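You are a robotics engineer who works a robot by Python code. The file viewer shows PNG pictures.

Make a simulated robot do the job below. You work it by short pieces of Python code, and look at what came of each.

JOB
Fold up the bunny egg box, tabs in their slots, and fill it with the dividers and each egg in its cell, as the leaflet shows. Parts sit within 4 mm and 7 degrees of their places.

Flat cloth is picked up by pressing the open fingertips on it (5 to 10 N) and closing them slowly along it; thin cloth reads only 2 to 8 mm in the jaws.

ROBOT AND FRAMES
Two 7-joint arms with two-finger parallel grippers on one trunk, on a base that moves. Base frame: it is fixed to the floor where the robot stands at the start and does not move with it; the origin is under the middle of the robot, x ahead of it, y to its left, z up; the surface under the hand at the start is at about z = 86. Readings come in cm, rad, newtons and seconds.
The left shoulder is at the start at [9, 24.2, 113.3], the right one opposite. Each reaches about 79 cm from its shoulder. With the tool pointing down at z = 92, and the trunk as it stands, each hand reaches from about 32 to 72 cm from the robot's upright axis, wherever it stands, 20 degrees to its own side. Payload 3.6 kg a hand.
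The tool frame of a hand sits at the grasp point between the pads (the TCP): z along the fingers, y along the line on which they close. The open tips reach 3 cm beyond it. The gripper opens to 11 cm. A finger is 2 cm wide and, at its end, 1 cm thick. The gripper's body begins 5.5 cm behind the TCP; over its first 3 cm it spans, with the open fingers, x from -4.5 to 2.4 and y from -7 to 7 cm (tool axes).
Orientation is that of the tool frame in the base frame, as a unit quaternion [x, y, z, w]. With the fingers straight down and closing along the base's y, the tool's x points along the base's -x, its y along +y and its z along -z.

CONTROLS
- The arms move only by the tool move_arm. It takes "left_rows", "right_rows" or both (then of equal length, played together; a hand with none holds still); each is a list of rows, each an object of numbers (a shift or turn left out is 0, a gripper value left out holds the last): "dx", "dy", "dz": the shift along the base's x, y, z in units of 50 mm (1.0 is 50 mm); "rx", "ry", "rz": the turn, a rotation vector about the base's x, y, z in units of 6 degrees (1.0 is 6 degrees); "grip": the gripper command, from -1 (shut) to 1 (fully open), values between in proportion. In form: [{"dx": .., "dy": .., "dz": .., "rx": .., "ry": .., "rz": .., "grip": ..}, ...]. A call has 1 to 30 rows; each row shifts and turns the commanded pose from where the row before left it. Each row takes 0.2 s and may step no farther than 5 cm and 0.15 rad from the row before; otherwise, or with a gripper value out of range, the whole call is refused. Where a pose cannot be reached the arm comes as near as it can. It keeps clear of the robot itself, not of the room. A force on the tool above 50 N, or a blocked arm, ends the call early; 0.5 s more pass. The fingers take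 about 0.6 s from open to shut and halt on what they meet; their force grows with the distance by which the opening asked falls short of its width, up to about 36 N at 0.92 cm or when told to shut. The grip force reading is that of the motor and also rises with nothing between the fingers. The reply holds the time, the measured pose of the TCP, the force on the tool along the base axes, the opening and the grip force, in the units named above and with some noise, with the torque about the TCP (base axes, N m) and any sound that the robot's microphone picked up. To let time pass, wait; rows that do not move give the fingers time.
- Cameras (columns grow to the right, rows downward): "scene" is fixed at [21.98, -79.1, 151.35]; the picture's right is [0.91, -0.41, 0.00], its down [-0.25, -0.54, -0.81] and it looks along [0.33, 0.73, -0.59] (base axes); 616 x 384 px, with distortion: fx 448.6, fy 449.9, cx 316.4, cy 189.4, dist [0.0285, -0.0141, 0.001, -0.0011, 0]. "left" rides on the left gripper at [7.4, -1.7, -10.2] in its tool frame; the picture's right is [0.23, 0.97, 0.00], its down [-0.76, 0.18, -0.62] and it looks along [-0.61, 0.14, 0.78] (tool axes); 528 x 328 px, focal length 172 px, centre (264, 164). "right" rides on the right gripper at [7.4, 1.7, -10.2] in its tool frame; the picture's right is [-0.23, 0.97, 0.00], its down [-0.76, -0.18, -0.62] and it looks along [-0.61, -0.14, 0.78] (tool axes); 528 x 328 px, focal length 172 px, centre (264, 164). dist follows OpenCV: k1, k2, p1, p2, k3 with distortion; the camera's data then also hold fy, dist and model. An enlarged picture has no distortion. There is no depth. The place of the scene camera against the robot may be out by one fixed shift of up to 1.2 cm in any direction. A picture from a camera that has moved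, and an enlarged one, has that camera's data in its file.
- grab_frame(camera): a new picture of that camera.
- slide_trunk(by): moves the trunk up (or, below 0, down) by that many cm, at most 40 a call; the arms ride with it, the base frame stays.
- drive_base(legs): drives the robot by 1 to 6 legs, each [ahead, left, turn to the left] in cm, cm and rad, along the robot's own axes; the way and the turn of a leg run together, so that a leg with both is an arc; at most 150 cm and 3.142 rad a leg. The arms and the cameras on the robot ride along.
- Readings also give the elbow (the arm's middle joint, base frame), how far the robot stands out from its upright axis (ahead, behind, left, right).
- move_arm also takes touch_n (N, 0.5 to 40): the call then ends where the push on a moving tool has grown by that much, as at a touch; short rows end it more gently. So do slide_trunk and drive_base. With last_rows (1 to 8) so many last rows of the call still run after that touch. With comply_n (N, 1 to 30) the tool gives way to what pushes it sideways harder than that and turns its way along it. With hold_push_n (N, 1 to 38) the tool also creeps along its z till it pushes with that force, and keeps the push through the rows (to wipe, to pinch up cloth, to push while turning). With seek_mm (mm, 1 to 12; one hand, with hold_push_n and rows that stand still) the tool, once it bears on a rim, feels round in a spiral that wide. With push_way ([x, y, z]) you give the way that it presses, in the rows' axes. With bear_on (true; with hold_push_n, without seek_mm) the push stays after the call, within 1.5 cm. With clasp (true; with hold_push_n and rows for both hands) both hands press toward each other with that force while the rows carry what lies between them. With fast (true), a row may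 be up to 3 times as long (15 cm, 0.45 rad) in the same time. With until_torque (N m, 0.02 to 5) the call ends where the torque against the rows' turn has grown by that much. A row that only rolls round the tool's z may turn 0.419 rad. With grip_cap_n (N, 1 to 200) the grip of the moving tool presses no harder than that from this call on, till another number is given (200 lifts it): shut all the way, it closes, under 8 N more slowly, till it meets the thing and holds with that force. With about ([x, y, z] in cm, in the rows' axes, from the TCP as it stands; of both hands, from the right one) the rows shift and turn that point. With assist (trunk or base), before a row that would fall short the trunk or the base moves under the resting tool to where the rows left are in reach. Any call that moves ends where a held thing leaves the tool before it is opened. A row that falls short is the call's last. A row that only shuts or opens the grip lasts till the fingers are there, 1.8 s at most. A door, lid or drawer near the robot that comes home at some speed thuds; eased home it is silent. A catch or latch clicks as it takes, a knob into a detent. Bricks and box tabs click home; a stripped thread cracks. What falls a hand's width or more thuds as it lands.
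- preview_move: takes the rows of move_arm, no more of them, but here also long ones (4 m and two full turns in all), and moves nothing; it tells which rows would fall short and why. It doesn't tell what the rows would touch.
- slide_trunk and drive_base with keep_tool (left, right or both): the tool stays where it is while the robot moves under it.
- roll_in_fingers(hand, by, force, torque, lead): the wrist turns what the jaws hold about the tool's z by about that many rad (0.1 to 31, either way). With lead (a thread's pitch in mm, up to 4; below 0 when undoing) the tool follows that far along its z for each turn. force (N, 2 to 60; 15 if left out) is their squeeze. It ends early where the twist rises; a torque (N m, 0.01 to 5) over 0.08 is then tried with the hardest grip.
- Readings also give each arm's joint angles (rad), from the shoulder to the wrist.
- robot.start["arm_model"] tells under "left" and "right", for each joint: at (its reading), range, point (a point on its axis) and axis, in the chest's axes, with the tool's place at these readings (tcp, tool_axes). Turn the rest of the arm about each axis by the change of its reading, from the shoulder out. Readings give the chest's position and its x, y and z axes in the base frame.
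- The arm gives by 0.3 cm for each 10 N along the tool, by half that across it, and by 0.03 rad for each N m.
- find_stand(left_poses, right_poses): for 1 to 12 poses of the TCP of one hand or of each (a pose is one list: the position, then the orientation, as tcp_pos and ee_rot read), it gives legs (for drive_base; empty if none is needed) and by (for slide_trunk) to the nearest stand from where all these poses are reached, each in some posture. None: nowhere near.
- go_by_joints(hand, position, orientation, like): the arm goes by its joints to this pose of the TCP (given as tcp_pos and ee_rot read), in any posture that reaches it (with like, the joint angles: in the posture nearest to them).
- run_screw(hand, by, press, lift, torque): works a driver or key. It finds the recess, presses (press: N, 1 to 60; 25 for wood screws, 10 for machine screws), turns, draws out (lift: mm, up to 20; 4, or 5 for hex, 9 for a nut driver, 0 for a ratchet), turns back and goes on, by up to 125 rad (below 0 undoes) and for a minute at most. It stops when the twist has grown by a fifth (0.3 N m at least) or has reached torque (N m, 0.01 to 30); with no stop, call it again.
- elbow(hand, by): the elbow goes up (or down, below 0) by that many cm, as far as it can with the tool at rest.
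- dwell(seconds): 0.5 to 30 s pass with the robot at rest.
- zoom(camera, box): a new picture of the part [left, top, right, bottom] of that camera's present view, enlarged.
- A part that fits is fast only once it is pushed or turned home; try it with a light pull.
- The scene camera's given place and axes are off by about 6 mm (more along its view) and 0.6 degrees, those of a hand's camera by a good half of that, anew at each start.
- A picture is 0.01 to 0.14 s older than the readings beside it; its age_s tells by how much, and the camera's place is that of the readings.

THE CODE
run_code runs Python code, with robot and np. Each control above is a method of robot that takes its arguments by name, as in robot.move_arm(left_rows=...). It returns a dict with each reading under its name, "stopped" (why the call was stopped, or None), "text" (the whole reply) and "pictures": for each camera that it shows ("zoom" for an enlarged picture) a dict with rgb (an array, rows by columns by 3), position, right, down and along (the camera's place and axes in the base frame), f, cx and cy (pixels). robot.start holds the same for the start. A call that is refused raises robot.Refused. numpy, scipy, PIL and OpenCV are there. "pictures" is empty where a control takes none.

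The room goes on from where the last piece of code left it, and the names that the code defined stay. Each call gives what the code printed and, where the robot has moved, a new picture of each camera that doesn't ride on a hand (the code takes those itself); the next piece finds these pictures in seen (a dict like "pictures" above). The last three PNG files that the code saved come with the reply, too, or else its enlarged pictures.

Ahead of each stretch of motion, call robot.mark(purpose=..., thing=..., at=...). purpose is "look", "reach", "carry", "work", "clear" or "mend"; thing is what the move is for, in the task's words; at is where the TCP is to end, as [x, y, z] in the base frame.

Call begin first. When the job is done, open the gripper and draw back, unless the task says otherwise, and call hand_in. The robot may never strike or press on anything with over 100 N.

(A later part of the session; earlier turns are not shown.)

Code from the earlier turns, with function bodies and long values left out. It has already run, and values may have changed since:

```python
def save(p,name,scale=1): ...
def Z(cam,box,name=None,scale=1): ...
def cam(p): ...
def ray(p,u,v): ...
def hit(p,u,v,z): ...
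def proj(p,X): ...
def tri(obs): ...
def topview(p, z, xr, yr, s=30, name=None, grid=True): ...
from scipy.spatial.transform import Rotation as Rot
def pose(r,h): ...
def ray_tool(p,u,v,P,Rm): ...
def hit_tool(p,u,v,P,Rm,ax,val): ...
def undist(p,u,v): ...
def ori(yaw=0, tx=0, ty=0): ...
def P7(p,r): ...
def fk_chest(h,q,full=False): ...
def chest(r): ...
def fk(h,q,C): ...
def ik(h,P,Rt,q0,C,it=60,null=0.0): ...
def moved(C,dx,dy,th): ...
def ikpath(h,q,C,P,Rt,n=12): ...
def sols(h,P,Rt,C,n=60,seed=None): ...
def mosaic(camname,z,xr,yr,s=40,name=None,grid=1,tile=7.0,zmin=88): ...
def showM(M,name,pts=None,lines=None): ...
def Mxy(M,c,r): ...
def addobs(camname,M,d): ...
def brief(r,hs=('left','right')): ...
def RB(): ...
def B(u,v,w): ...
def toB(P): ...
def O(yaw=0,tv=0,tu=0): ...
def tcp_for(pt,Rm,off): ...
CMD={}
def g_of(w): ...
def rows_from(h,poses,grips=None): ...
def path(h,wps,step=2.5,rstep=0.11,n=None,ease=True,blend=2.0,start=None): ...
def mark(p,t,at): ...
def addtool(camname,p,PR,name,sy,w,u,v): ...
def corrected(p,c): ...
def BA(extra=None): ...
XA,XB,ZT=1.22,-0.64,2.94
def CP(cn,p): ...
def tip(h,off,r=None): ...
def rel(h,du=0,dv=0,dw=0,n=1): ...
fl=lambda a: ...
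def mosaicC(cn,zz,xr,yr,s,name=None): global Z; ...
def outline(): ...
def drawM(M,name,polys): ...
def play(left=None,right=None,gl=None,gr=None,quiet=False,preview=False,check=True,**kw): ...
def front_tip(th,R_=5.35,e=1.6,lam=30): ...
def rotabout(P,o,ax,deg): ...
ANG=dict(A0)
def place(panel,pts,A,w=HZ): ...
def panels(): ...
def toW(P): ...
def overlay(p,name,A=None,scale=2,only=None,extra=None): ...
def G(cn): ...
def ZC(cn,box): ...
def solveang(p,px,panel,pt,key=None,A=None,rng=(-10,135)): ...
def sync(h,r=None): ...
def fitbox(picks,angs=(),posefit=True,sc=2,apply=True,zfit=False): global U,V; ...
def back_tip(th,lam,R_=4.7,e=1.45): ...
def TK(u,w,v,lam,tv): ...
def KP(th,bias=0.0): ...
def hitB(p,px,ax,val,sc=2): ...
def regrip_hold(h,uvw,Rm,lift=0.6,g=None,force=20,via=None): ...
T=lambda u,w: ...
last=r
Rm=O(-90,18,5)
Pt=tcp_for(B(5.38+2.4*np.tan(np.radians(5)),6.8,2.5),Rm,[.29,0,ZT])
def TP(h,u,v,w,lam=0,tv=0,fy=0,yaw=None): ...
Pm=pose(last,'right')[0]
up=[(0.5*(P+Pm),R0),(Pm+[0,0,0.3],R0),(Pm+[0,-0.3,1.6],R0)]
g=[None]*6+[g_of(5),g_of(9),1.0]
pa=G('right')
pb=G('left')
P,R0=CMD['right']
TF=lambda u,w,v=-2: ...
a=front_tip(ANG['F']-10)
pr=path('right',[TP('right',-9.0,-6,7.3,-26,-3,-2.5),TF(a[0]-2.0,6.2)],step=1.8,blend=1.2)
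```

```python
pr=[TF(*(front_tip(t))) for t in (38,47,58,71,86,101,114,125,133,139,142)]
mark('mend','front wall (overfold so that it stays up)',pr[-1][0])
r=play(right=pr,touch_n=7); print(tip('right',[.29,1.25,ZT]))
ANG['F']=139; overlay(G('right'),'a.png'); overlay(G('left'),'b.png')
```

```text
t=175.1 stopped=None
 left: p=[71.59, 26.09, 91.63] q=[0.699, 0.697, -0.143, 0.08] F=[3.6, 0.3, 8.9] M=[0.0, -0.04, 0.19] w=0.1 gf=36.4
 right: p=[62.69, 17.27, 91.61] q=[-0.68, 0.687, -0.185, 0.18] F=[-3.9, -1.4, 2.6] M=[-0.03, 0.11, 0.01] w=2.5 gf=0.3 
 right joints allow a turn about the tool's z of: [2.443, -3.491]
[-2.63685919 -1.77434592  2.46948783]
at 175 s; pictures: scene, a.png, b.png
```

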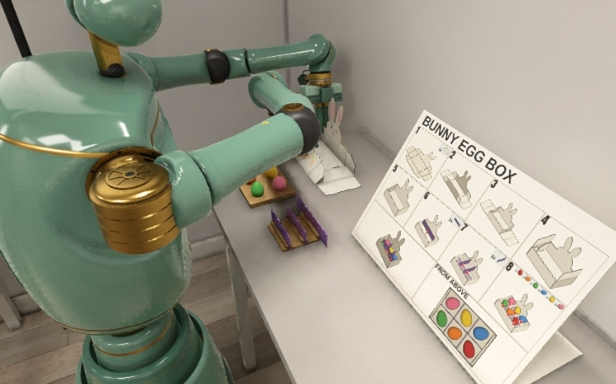

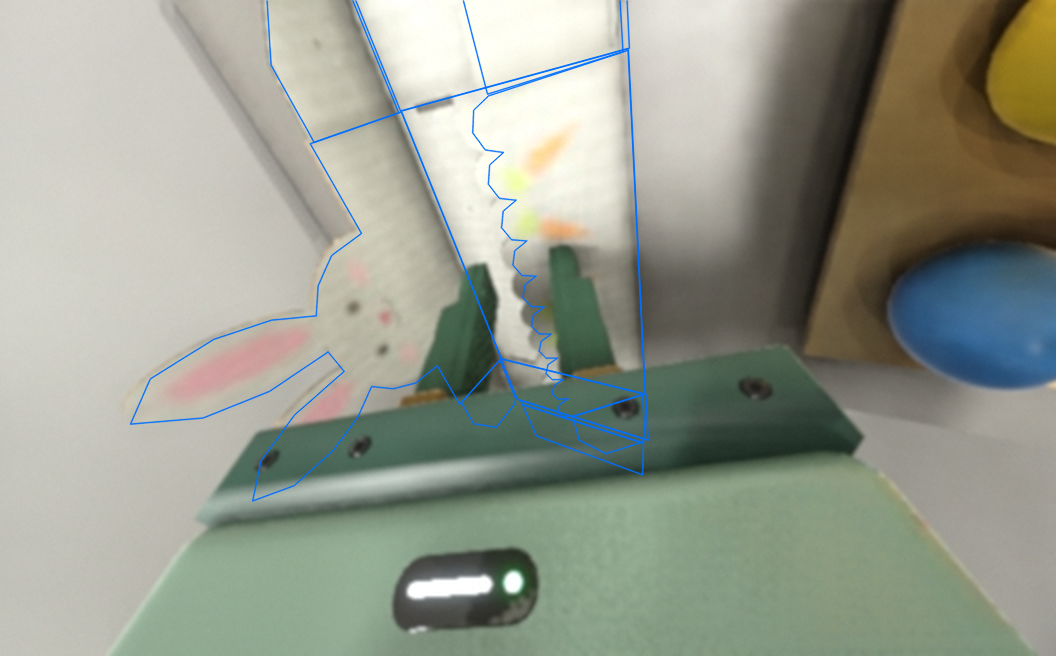

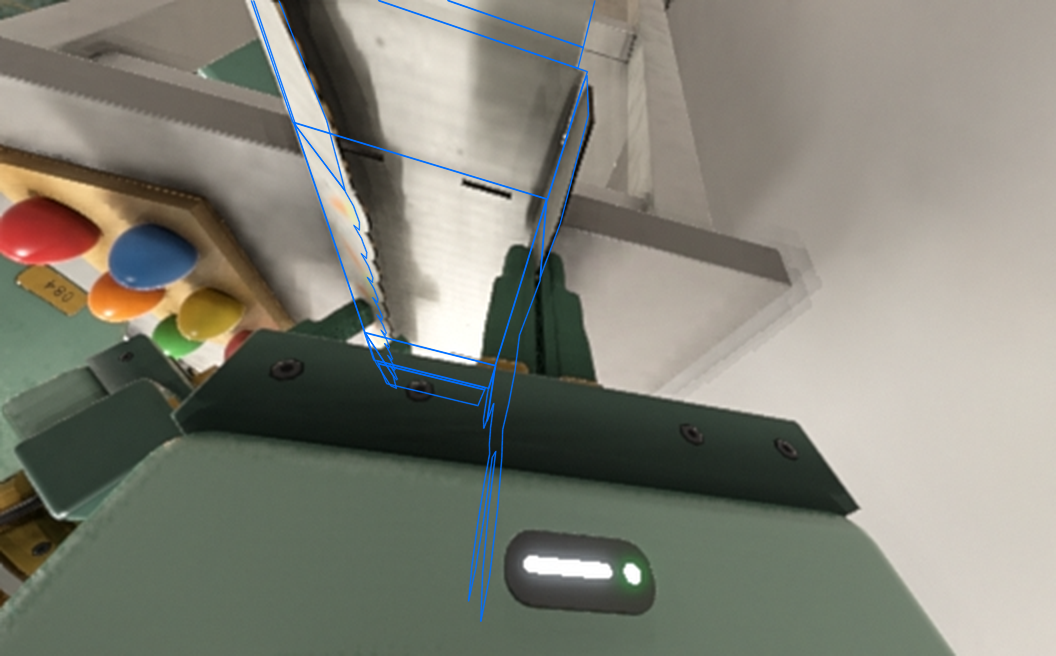

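```python
r=robot.dwell(seconds=26); last=r
pr=[TF(*(front_tip(t))) for t in (135,121,104,87,74)]+[TF(-7.0,3.4,-3.0)]
ws=[2.5]*6
for s in np.linspace(0,1,9)[1:]:
    w_=2.5+8.5*np.clip((s-0.15)/0.85,0,1); ws.append(w_)
    pr.append(TP('right',-6.9,-3-8.65*min(1,s*1.25),3.4-0.9*s,-30+8*s,-6*s,-w_/2))
mark('reach','right corner flaps',pr[-1][0])
r=play(right=pr,gr=[g_of(w_) for w_ in [2.5]+ws[:-1]][:-1]+[1.0]); print(tip('right',[.29,5.5,ZT]),tip('right',[.29,-5.5,ZT]))
ANG['F']=85; pa=G('right'); overlay(pa,'a.png'); pb=G('left'); overlay(pb,'b.png')
```

```text
t=204.4 stopped=None
 left: p=[71.59, 26.09, 91.64] q=[0.7, 0.695, -0.144, 0.08] F=[1.2, -0.9, 11.0] M=[-0.03, 0.02, 0.0] w=0.09 gf=36.1
 right: p=[62.74, 7.12, 93.1] q=[0.698, -0.689, 0.103, -0.168] F=[0.2, -0.5, 0.7] M=[-0.01, 0.0, 0.02] w=10.99 gf=0.0 
 right joints allow a turn about the tool's z of: [2.443, -3.491]
[ -6.87604767 -11.63712088   2.323774  ] [  3.31595902 -11.61693922   6.46171944]
at 204 s; pictures: scene, a.png, b.png
```

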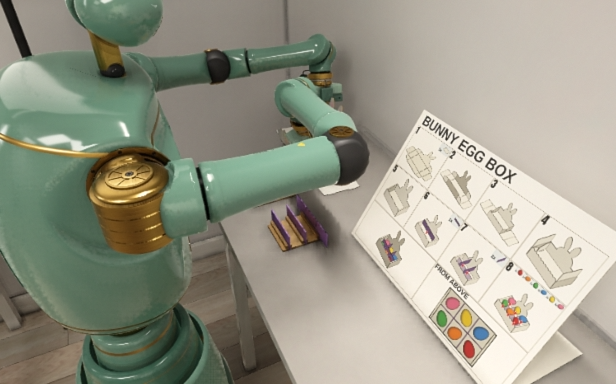

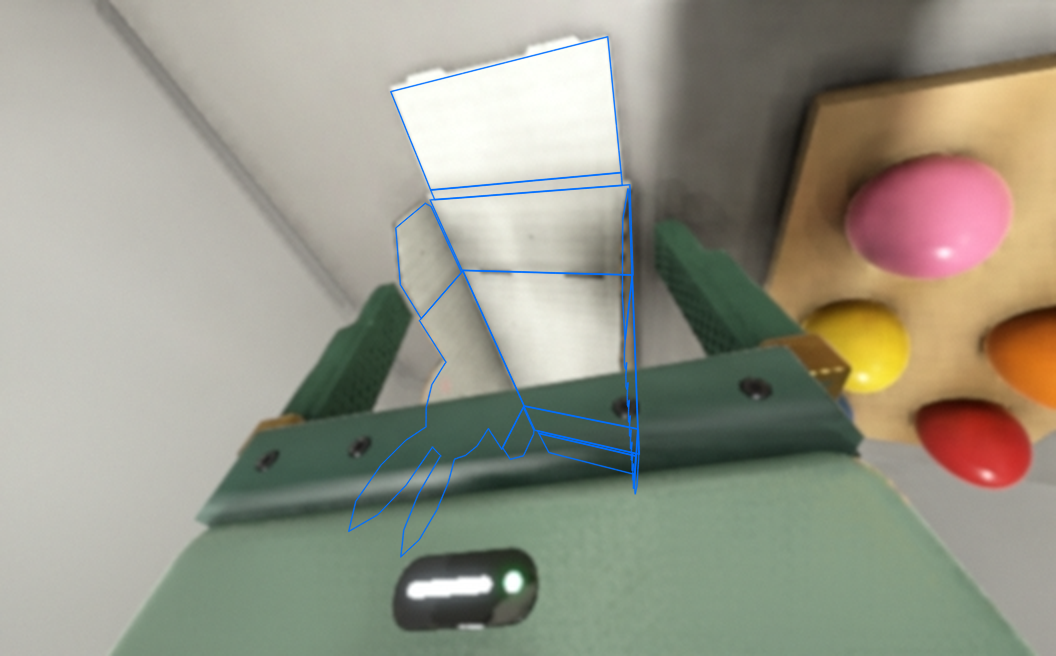

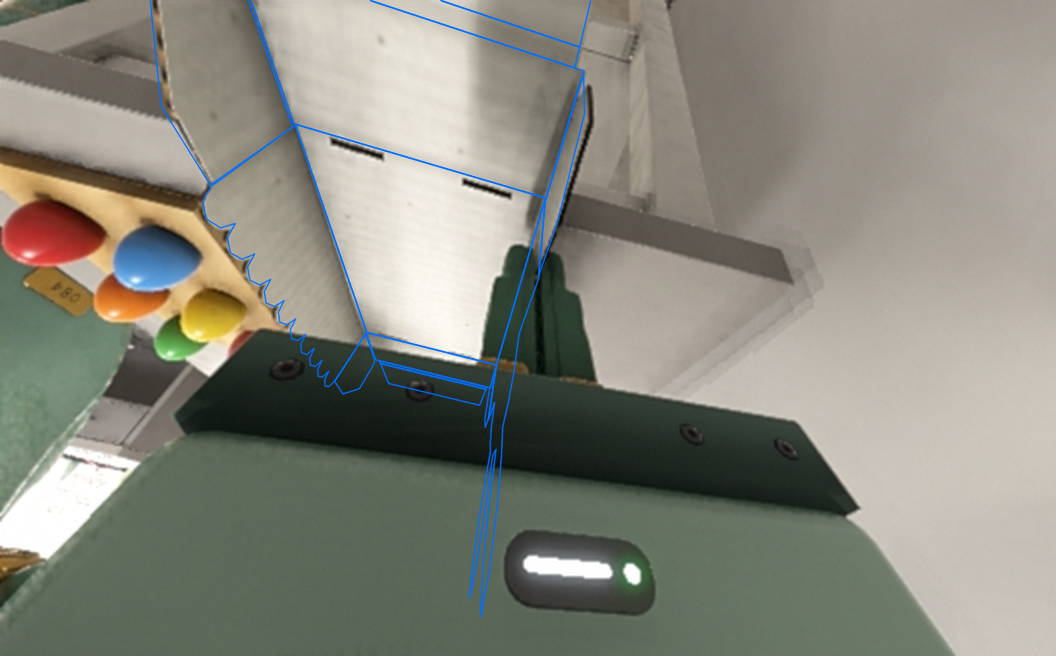

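```python
vq=-11.6
pr=[TP('right',u,vq,w,l,-6,-5.5) for u,w,l in ((-6.0,2.2,-22),(-5.0,2.1,-22),(-4.3,2.1,-21),(-4.2,2.0,-17),(-4.2,1.9,-11),(-4.3,1.8,-5),(-4.7,1.7,-1),(-5.3,1.6,0))]
mark('work','right corner flaps (fold in)',TP('right',0,vq,1.5,0,-6)[0])
r=play(right=pr,touch_n=7); print(tip('right',[.29,5.5,ZT]),tip('right',[.29,-5.5,ZT]))
overlay(G('right'),'a.png')
```

```text
t=207.2 stopped=None
 left: p=[71.6, 26.09, 91.64] q=[0.7, 0.695, -0.144, 0.08] F=[0.7, 0.3, 10.6] M=[0.01, 0.07, 0.0] w=0.09 gf=36.2
 right: p=[65.77, 7.01, 90.31] q=[-0.702, 0.71, 0.035, 0.038] F=[-0.2, -0.5, 0.3] M=[0.02, 0.0, 0.0] w=10.99 gf=0.1 
 right joints allow a turn about the tool's z of: [3.316, -3.142]
[ -5.34970875 -11.66909783   1.36569407] [  5.6501296  -11.7131572    1.40588323]
at 207 s; pictures: scene, a.png
```

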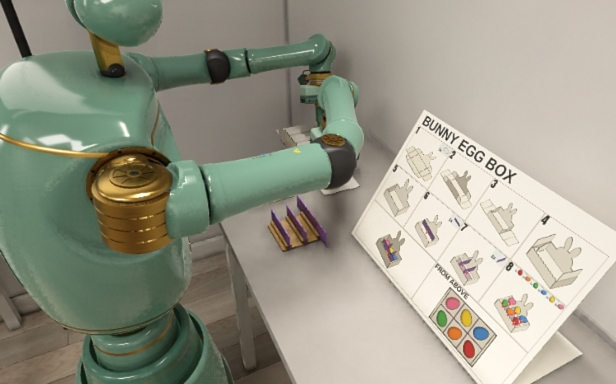

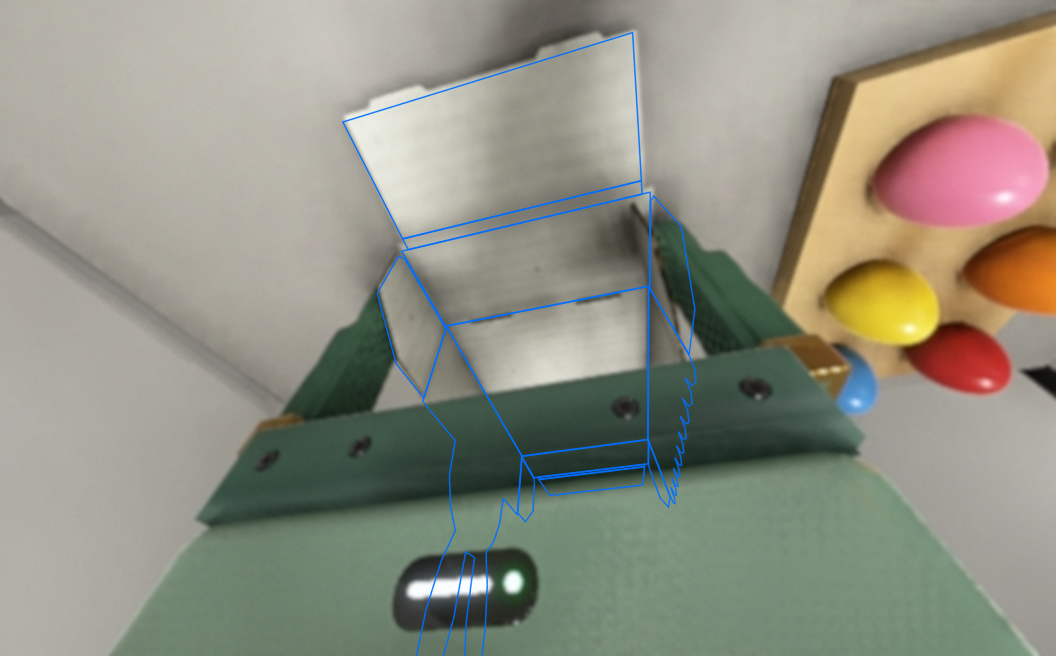

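```python
seq=[(9.3,-11.6),(7.5,-11.6),(6.0,-11.4),(4.9,-11.0),(4.6,-10.3),(4.6,-9.5),(4.6,-8.7),(4.6,-8.0),(4.6,-7.5),(4.6,-7.3)]
pr=[TP('right',0,v,1.7,0,-6) for w_,v in seq]
mark('work','right corner flaps (fold in)',pr[-1][0])
r=play(right=pr,gr=[g_of(w_) for w_,v in seq],touch_n=6); print(tip('right',[.29,0,ZT]))
ANG['FR']=ANG['KR']=128; pa=G('right'); overlay(pa,'a.png'); pb=G('left'); overlay(pb,'b.png')
```

```text
t=210.4 stopped=None
 left: p=[71.59, 26.11, 91.64] q=[0.701, 0.694, -0.144, 0.078] F=[1.0, 0.6, 11.0] M=[-0.01, 0.06, -0.02] w=0.09 gf=36.6
 right: p=[65.56, 11.43, 90.53] q=[-0.703, 0.709, 0.036, 0.036] F=[-0.4, -0.9, -0.6] M=[-0.01, -0.02, 0.03] w=4.57 gf=0.1 
 right joints allow a turn about the tool's z of: [3.316, -3.142]
[-0.10511819 -7.27702689  1.60575102]
at 210 s; pictures: scene, a.png, b.png
```

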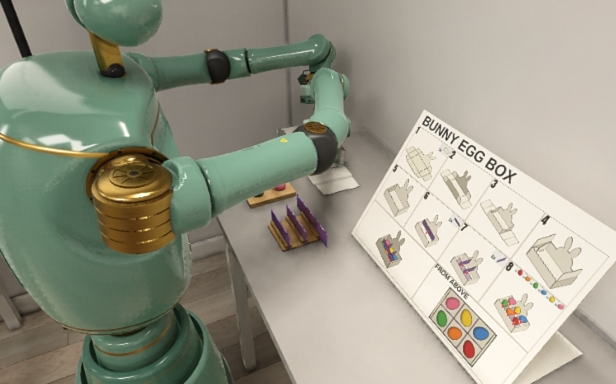

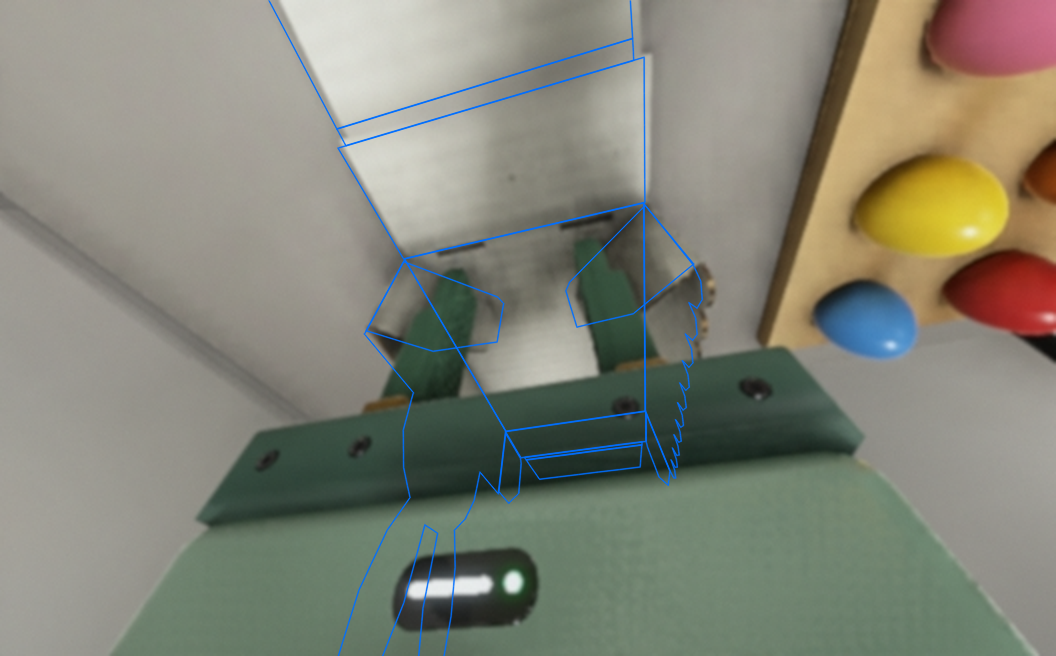

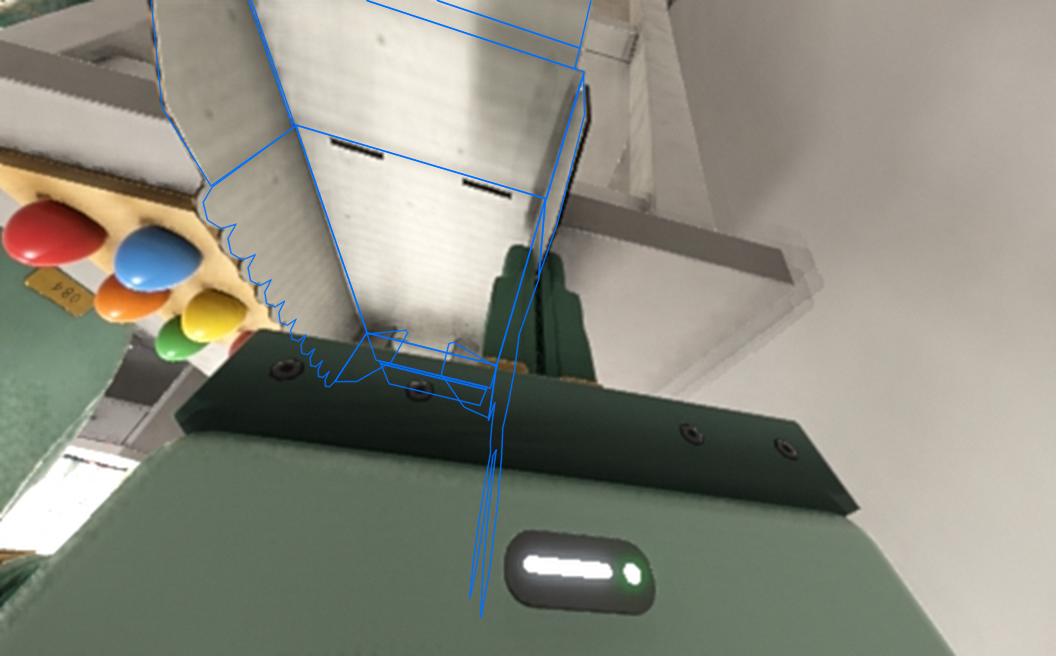

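```python
r=robot.dwell(seconds=7); last=r
pr=[TP('right',0,v,w,0,-6) for v,w in ((-7.8,1.75),(-8.9,2.0),(-10.0,2.8),(-10.5,4.2),(-10.3,5.8))]
pr+=path('right',[TP('right',0,-8.8,6.8,0,-14)],step=1.6,start=pr[-1],ease=False)
mark('clear','right corner flaps',pr[-1][0])
r=play(right=pr); print(tip('right',[.29,0,ZT]))
ANG['FR']=ANG['KR']=78; pa=G('right'); overlay(pa,'a.png')
```

```text
t=219.1 stopped=None
 left: p=[71.5, 26.1, 91.6] q=[0.701, 0.694, -0.144, 0.079] F=[-0.3, 0.1, 10.1] M=[0.02, 0.04, -0.01] w=0.09 gf=36.0
 right: p=[65.65, 9.64, 95.49] q=[-0.699, 0.705, 0.083, 0.085] F=[1.1, -0.2, 0.5] M=[0.01, -0.01, -0.01] w=4.6 gf=0.1 
 right joints allow a turn about the tool's z of: [3.316, -3.316]
[ 5.37836982e-03 -8.66499111e+00  6.59458775e+00]
at 219 s; pictures: scene, a.png
```

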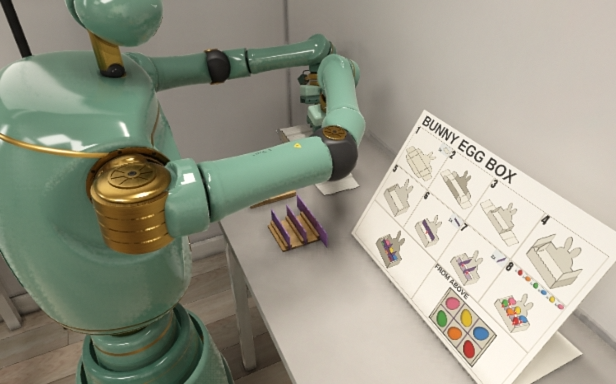

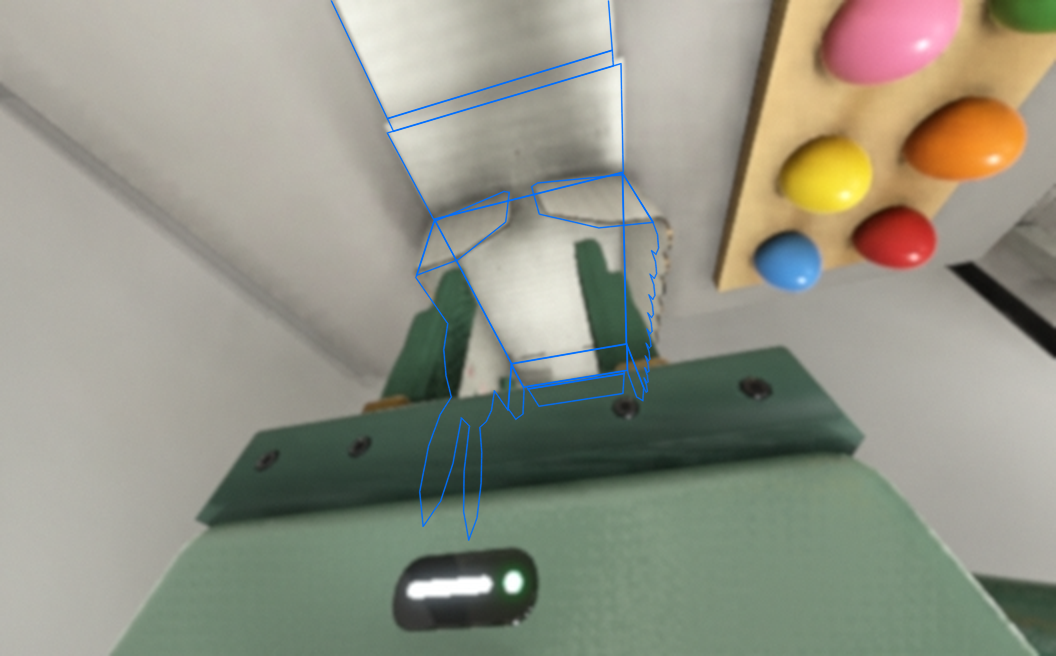

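```python
print(solveang(pa,(664/2,219/2),'F',(-9.92,-8.2)))
RHr=O(90,-28); Pt=tcp_for(B(0,-4.0,0.17),RHr,[XA,0,ZT])
pr=path('right',[TP('right',0,-5.8,6.2,0,-22),(Pt+[0,-0.5,2.2],RHr),(Pt+[0,0,0.35],RHr)],step=1.5,blend=1.0)
mark('reach','base of the box (to hold it down)',Pt)
r=play(right=pr,gr=g_of(3.2),quiet=True)
mark('work','base of the box (hold it down)',Pt)
r=play(right=[CMD['right']]*5,hold_push_n=18,push_way=[0,0,-1],bear_on=True); print(tip('right',[XA,0,ZT]))
# left: release, far finger stays outside the bunny wall
mark('clear','bunny wall',pose(last,'left')[0])
Pm,Rm=pose(last,'left')
r=play(left=[CMD['left']]*3,gl=g_of(2.0),quiet=True); sync('left'); print(tip('left',[.29,1,ZT]),last['left_contact_force'])
pl=[];ws=[]
for s in np.linspace(0,1,9)[1:]:
    w_=2.0+9*np.clip((s-0.12)/0.88,0,1); ws.append(w_)
    pl.append(TP('left',6.7,6.8+4.8*min(1,s*1.4),2.4,5+15*min(1,s*1.3),18-12*min(1,s*1.2),w_/2))
mark('reach','left corner flaps',pl[-1][0])
r=play(left=pl,gl=[g_of(w_) for w_ in [2.0]+ws[:-2]]+[1.0]); print(tip('left',[.29,5.5,ZT]),tip('left',[.29,-5.5,ZT]))
pa=G('left'); overlay(pa,'a.png'); overlay(G('right'),'b.png')
```

```text
(np.float64(78.5), np.float64(0.06))
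t=222.5 stopped=None
 left: p=[71.46, 26.08, 91.62] q=[0.701, 0.695, -0.142, 0.078] F=[2.1, 1.1, 9.6] M=[0.04, -0.04, -0.01] w=0.09 gf=36.2
 right: p=[65.62, 14.5, 89.26] q=[-0.683, 0.688, 0.171, 0.175] F=[1.2, -1.7, 17.7] M=[0.08, 0.09, 0.02] w=3.18 gf=0.0 
 right joints allow a turn about the tool's z of: [3.491, -2.793]
[-0.05479807 -3.8959898   0.12319289]
[6.50858008 6.76483391 2.80715348] [-0.3, -1.2, 0.2]
t=227.2 stopped=None
 left: p=[68.06, 30.22, 92.55] q=[0.689, 0.701, -0.161, -0.085] F=[-1.2, 1.0, 0.1] M=[0.04, -0.01, 0.0] w=10.99 gf=0.0
 right: p=[65.63, 14.51, 89.26] q=[-0.684, 0.688, 0.17, 0.174] F=[-0.9, -1.7, 17.6] M=[0.02, 0.12, 0.02] w=3.18 gf=0.1 
 left joints allow a turn about the tool's z of: [3.142, -3.665]
[ 6.40757887 11.50957464  1.91817258] [-3.92454737 11.45412203  5.69230725]
at 227 s; pictures: scene, a.png, b.png
```

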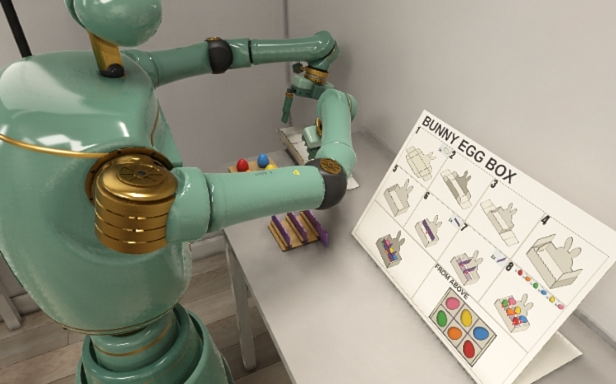

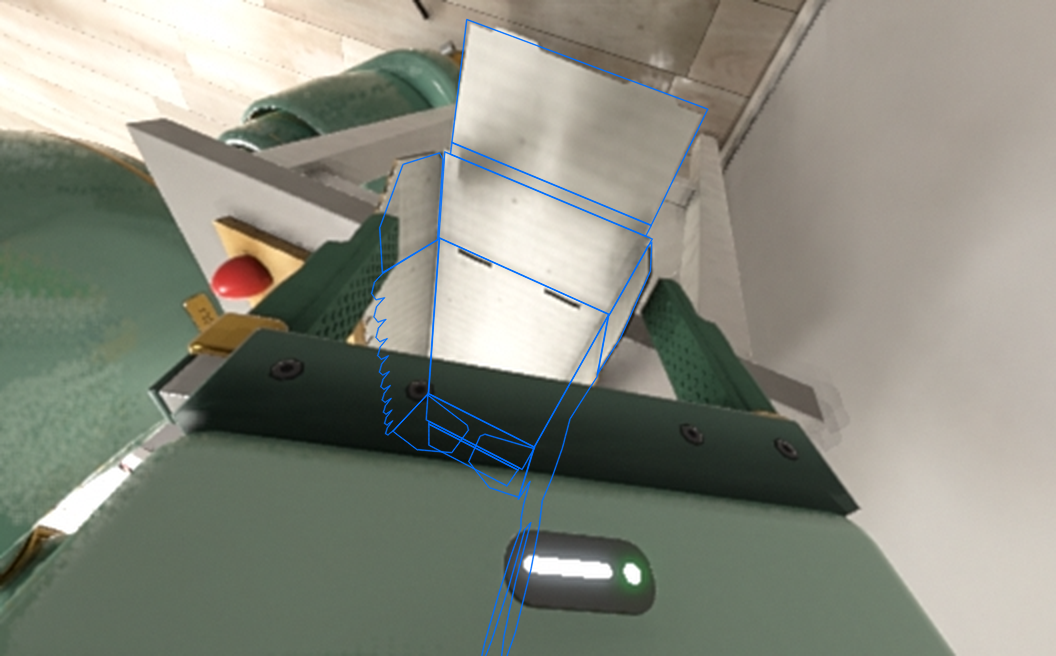

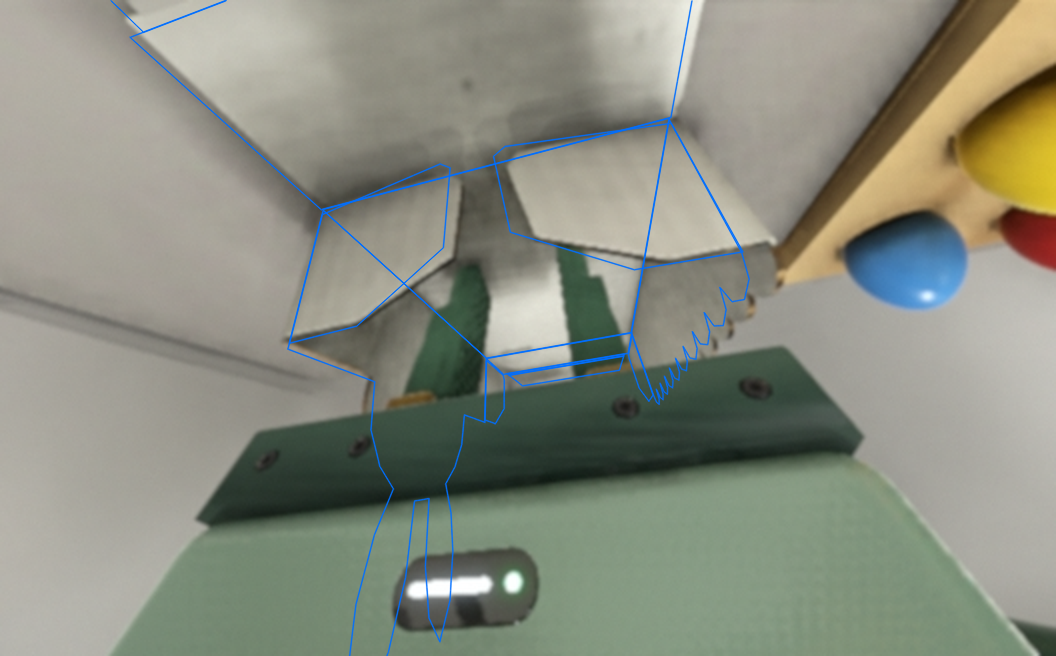

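```python
def resync(h,k=0.6):
    P,Rm=pose(last,h); Pc,Rc=CMD[h]; CMD[h]=(Pc+k*(P-Pc),Rot.from_rotvec(k*(Rm*Rc.inv()).as_rotvec())*Rc)
resync('left',0.7); ANG['F']=78.5
vq=11.6
pl=[TP('left',u,vq,w,l,6,5.5) for u,w,l in ((5.7,2.3,21),(4.6,2.4,21),(3.7,2.4,21),(3.4,2.3,18),(3.4,2.1,12),(3.6,1.9,6),(4.2,1.8,1),(5.0,1.7,0))]
mark('work','left corner flaps (fold in)',TP('left',0,vq,1.5,0,6)[0])
r=play(left=pl,touch_n=7); print(tip('left',[.29,5.5,ZT]),tip('left',[.29,-5.5,ZT]))
overlay(G('left'),'a.png')
```

```text
t=230.2 stopped=None
 left: p=[65.5, 30.4, 90.44] q=[0.71, 0.703, -0.039, 0.036] F=[0.4, -1.0, 1.2] M=[0.01, 0.0, 0.01] w=10.99 gf=0.2
 right: p=[65.63, 14.51, 89.26] q=[-0.684, 0.688, 0.17, 0.174] F=[-1.1, -1.6, 18.4] M=[0.05, 0.14, 0.04] w=3.18 gf=0.0 
 left joints allow a turn about the tool's z of: [3.142, -3.491]
[ 5.18252046 11.64430754  1.49543704] [-5.81736695 11.67279784  1.53624509]
at 230 s; pictures: scene, a.png
```

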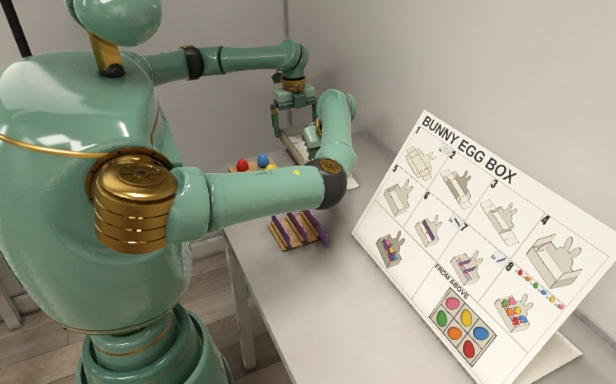

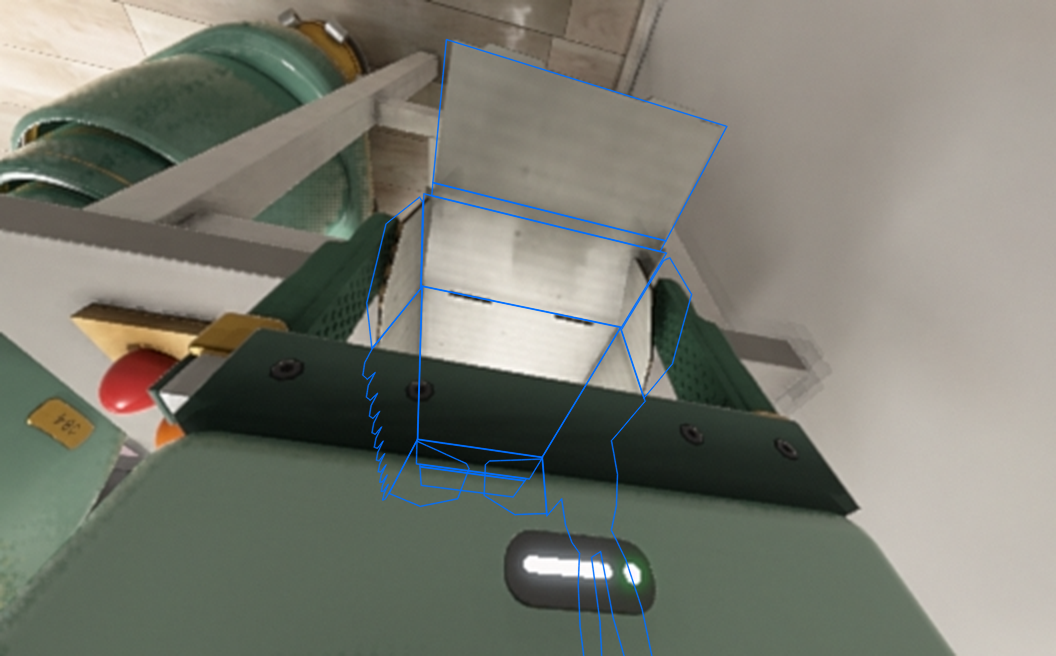

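```python
seq=[(9.3,11.6),(7.5,11.6),(6.0,11.4),(4.9,11.0),(4.4,10.3),(4.2,9.5),(4.2,8.7),(4.2,8.0),(4.2,7.4),(4.2,7.1)]
pl=[TP('left',0,v,1.7,0,6) for w_,v in seq]
mark('work','left corner flaps (fold in)',pl[-1][0])
r=play(left=pl,gl=[g_of(w_) for w_,v in seq],touch_n=6); print(tip('left',[.29,0,ZT]))
ANG['FL']=ANG['KL']=130; ANG['F']=82; pa=G('left'); overlay(pa,'a.png')
r=robot.dwell(seconds=7); last=r
seq=[(3.5,7.4,1.7),(2.8,8.0,1.75),(2.3,8.8,1.8),(2.0,9.7,1.9),(2.0,10.7,2.1),(2.0,11.8,2.8)]
pl=[TP('left',0,v,w,0,6) for w_,v,w in seq]
mark('clear','left corner flaps',pl[-1][0])
r=play(left=pl,gl=[g_of(s[0]) for s in seq]); print(tip('left',[.29,0,ZT]))
ANG['FL']=ANG['KL']=78; pb=G('left'); overlay(pb,'b.png'); pc=G('right'); overlay(pc,'c.png')
```

```text
t=233.6 stopped=None
 left: p=[65.78, 25.9, 90.66] q=[0.709, 0.703, -0.035, 0.034] F=[-0.8, 0.7, 0.1] M=[0.05, 0.0, 0.0] w=4.17 gf=0.0
 right: p=[65.63, 14.52, 89.26] q=[-0.684, 0.688, 0.17, 0.174] F=[0.1, -2.4, 19.4] M=[0.02, 0.08, 0.0] w=3.18 gf=0.1 
 left joints allow a turn about the tool's z of: [3.142, -3.316]
[4.45549283e-03 7.18562146e+00 1.73573402e+00]
t=242.2 stopped=None
 left: p=[65.69, 30.53, 91.57] q=[0.71, 0.703, -0.037, 0.036] F=[-0.4, 0.6, -0.9] M=[-0.02, 0.0, 0.01] w=1.98 gf=0.0
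 right: p=[65.63, 14.52, 89.26] q=[-0.684, 0.688, 0.17, 0.174] F=[-0.2, -1.2, 18.3] M=[0.08, 0.09, 0.02] w=3.18 gf=0.0 
 left joints allow a turn about the tool's z of: [3.142, -3.491]
[-0.1200843  11.79833708  2.64576882]
at 242 s; pictures: scene, a.png, b.png, c.png
```

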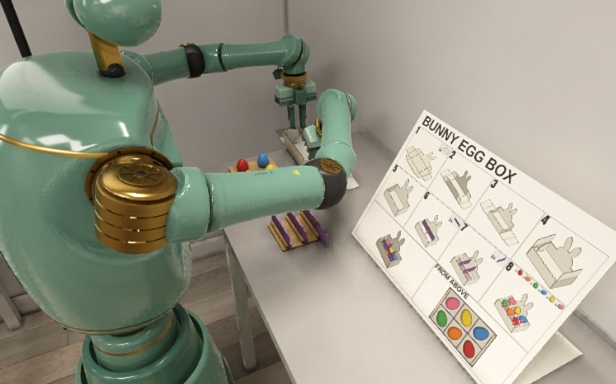

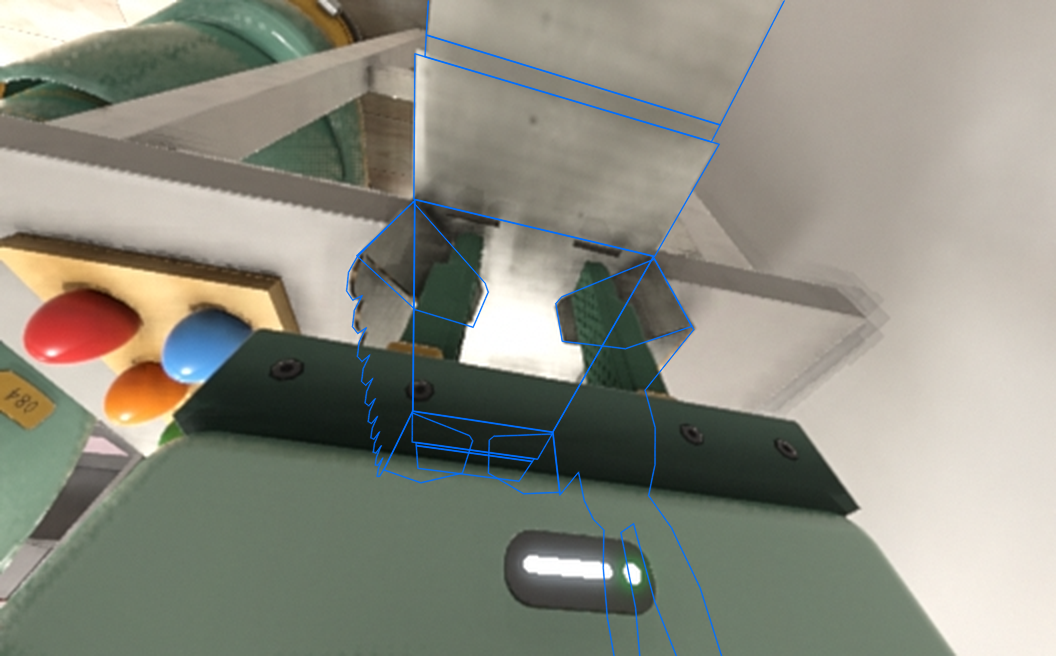

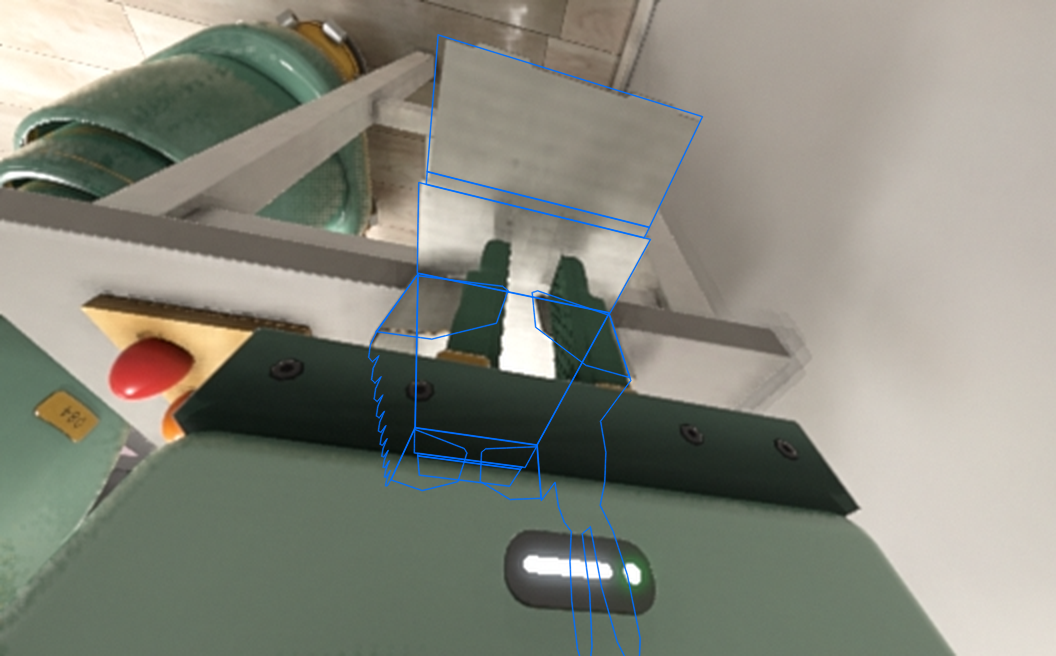

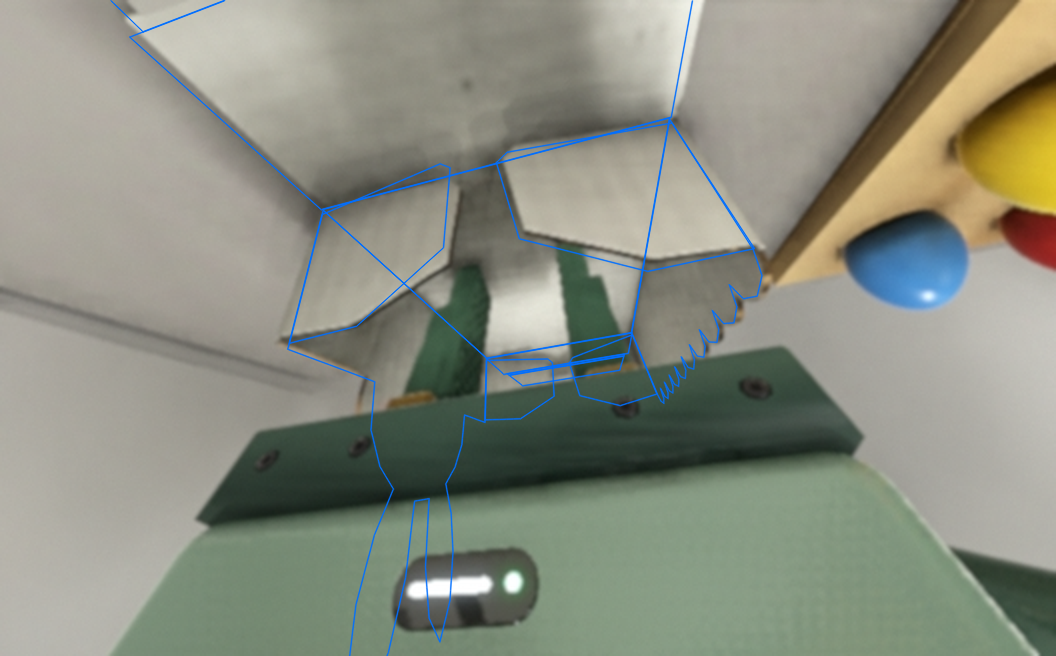

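```python
ANG.update(F=81,K=83,KR=86)
resync('left',0.5)
def EP(h,s,w,lean,wd,which='outer',u=0.0,tu=0.0):
    """end-folding pose: pad-tip edge of the outer/inner finger at outward distance s, height w; lean outward"""
    sg=1 if h=='left' else -1; Rm=O(0,sg*lean,tu)
    fy=sg*wd/2*(1 if which=='outer' else -1)
    return (tcp_for(B(u,sg*s,w),Rm,[.29,fy,ZT]),Rm)
def tips(h):
    sg=1 if h=='left' else -1; wd=last[h+'_width']
    return 'outer',tip(h,[.29,sg*wd/2,ZT]).round(2),'inner',tip(h,[.29,-sg*wd/2,ZT]).round(2)
uL=-3.0
pl=path('left',[TP('left',-0.5,14.5,4.2,0,12,0,-70),EP('left',19.4,2.2,30,5,u=uL),EP('left',19.2,-1.0,30,5,u=uL),EP('left',18.3,-1.7,30,5,u=uL)],step=1.5,blend=0.8)
print(len(pl))
mark('reach','left end panel of the box',pl[-1][0])
r=play(left=pl,gl=[None,None,g_of(5)]); print(tips('left'))
pa=G('left'); overlay(pa,'a.png')
```

```text
24
t=247.5 stopped=None
 left: p=[63.31, 36.41, 88.03] q=[0.004, 0.966, -0.259, -0.003] F=[0.3, -1.5, 1.0] M=[0.0, 0.01, -0.01] w=5.01 gf=0.0
 right: p=[65.63, 14.53, 89.26] q=[-0.684, 0.688, 0.17, 0.174] F=[-0.5, -0.4, 18.7] M=[0.05, 0.08, -0.04] w=3.18 gf=0.1 
 left joints allow a turn about the tool's z of: [4.363, -2.443]
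('outer', array([-2.84, 18.37, -1.74]), 'inner', array([-2.84, 14.04,  0.77]))
at 247 s; pictures: scene, a.png
```

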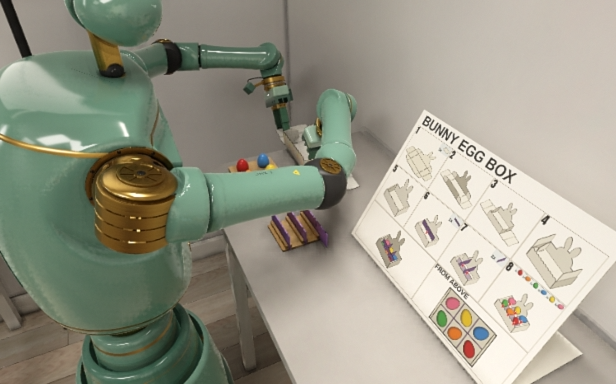

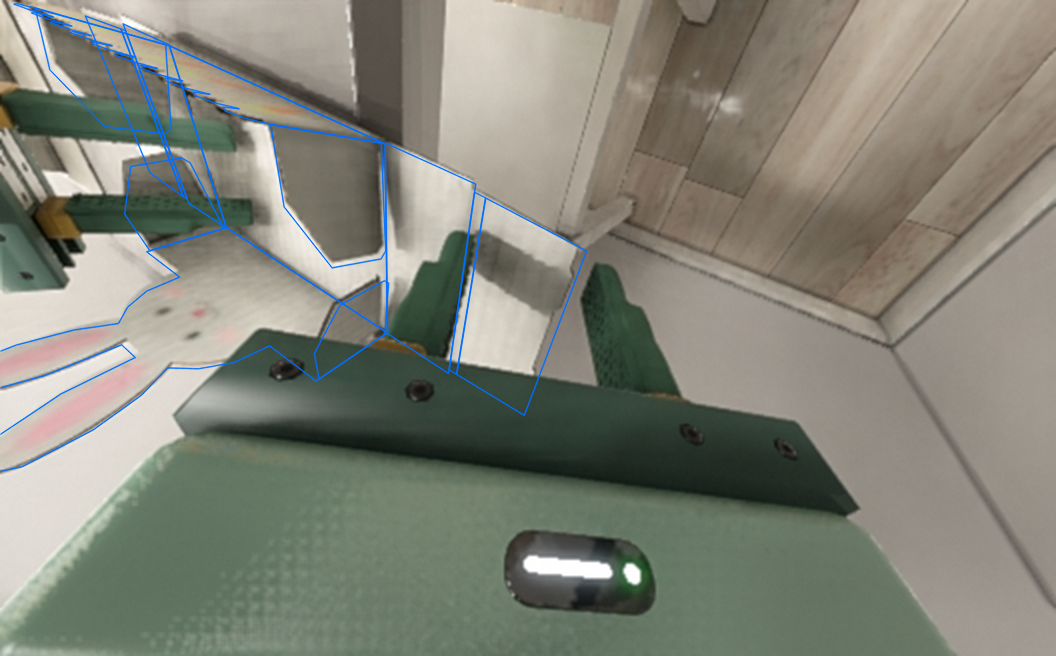

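```python
S1=8.5
def end_tip(ch,R_,lean,e=0.0,off=0.12):
    t=np.radians(ch); l=np.radians(lean)
    return np.array([S1,0.1])+R_*np.array([np.cos(t),np.sin(t)])+off*np.array([np.sin(t),-np.cos(t)])+e*np.array([-np.sin(l),-np.cos(l)])
seq=[(-1,10.2,30,1.6),(0,9.8,30,1.6),(5,9.75,30,1.6),(12,9.7,30,1.6),(20,9.65,30,1.6),(29,9.6,30,1.6),(38,9.5,30,1.7),(47,9.4,30,1.8),(55,9.3,28,2.0)]
pl=[EP('left',*end_tip(c,R_,l,e),l,5,u=uL) for c,R_,l,e in seq]
mark('work','left end wall (fold up)',pl[-1][0])
r=play(left=pl,touch_n=8); print(tips('left'))
ANG.update(L1=48,L2=8,L3=8); pa=G('left'); overlay(pa,'a.png'); overlay(G('right'),'b.png')
```

```text
t=251.9 stopped=None
 left: p=[63.19, 30.91, 95.73] q=[0.004, 0.97, -0.243, -0.003] F=[0.4, 1.6, 1.3] M=[0.06, 0.0, 0.02] w=4.96 gf=0.3
 right: p=[65.63, 14.53, 89.26] q=[-0.684, 0.688, 0.17, 0.174] F=[0.4, -1.7, 17.3] M=[0.04, 0.05, 0.0] w=3.18 gf=0.1 
 left joints allow a turn about the tool's z of: [4.712, -2.094]
('outer', array([-2.92, 12.98,  6.  ]), 'inner', array([-2.92,  8.6 ,  8.34]))
at 252 s; pictures: scene, a.png, b.png
```

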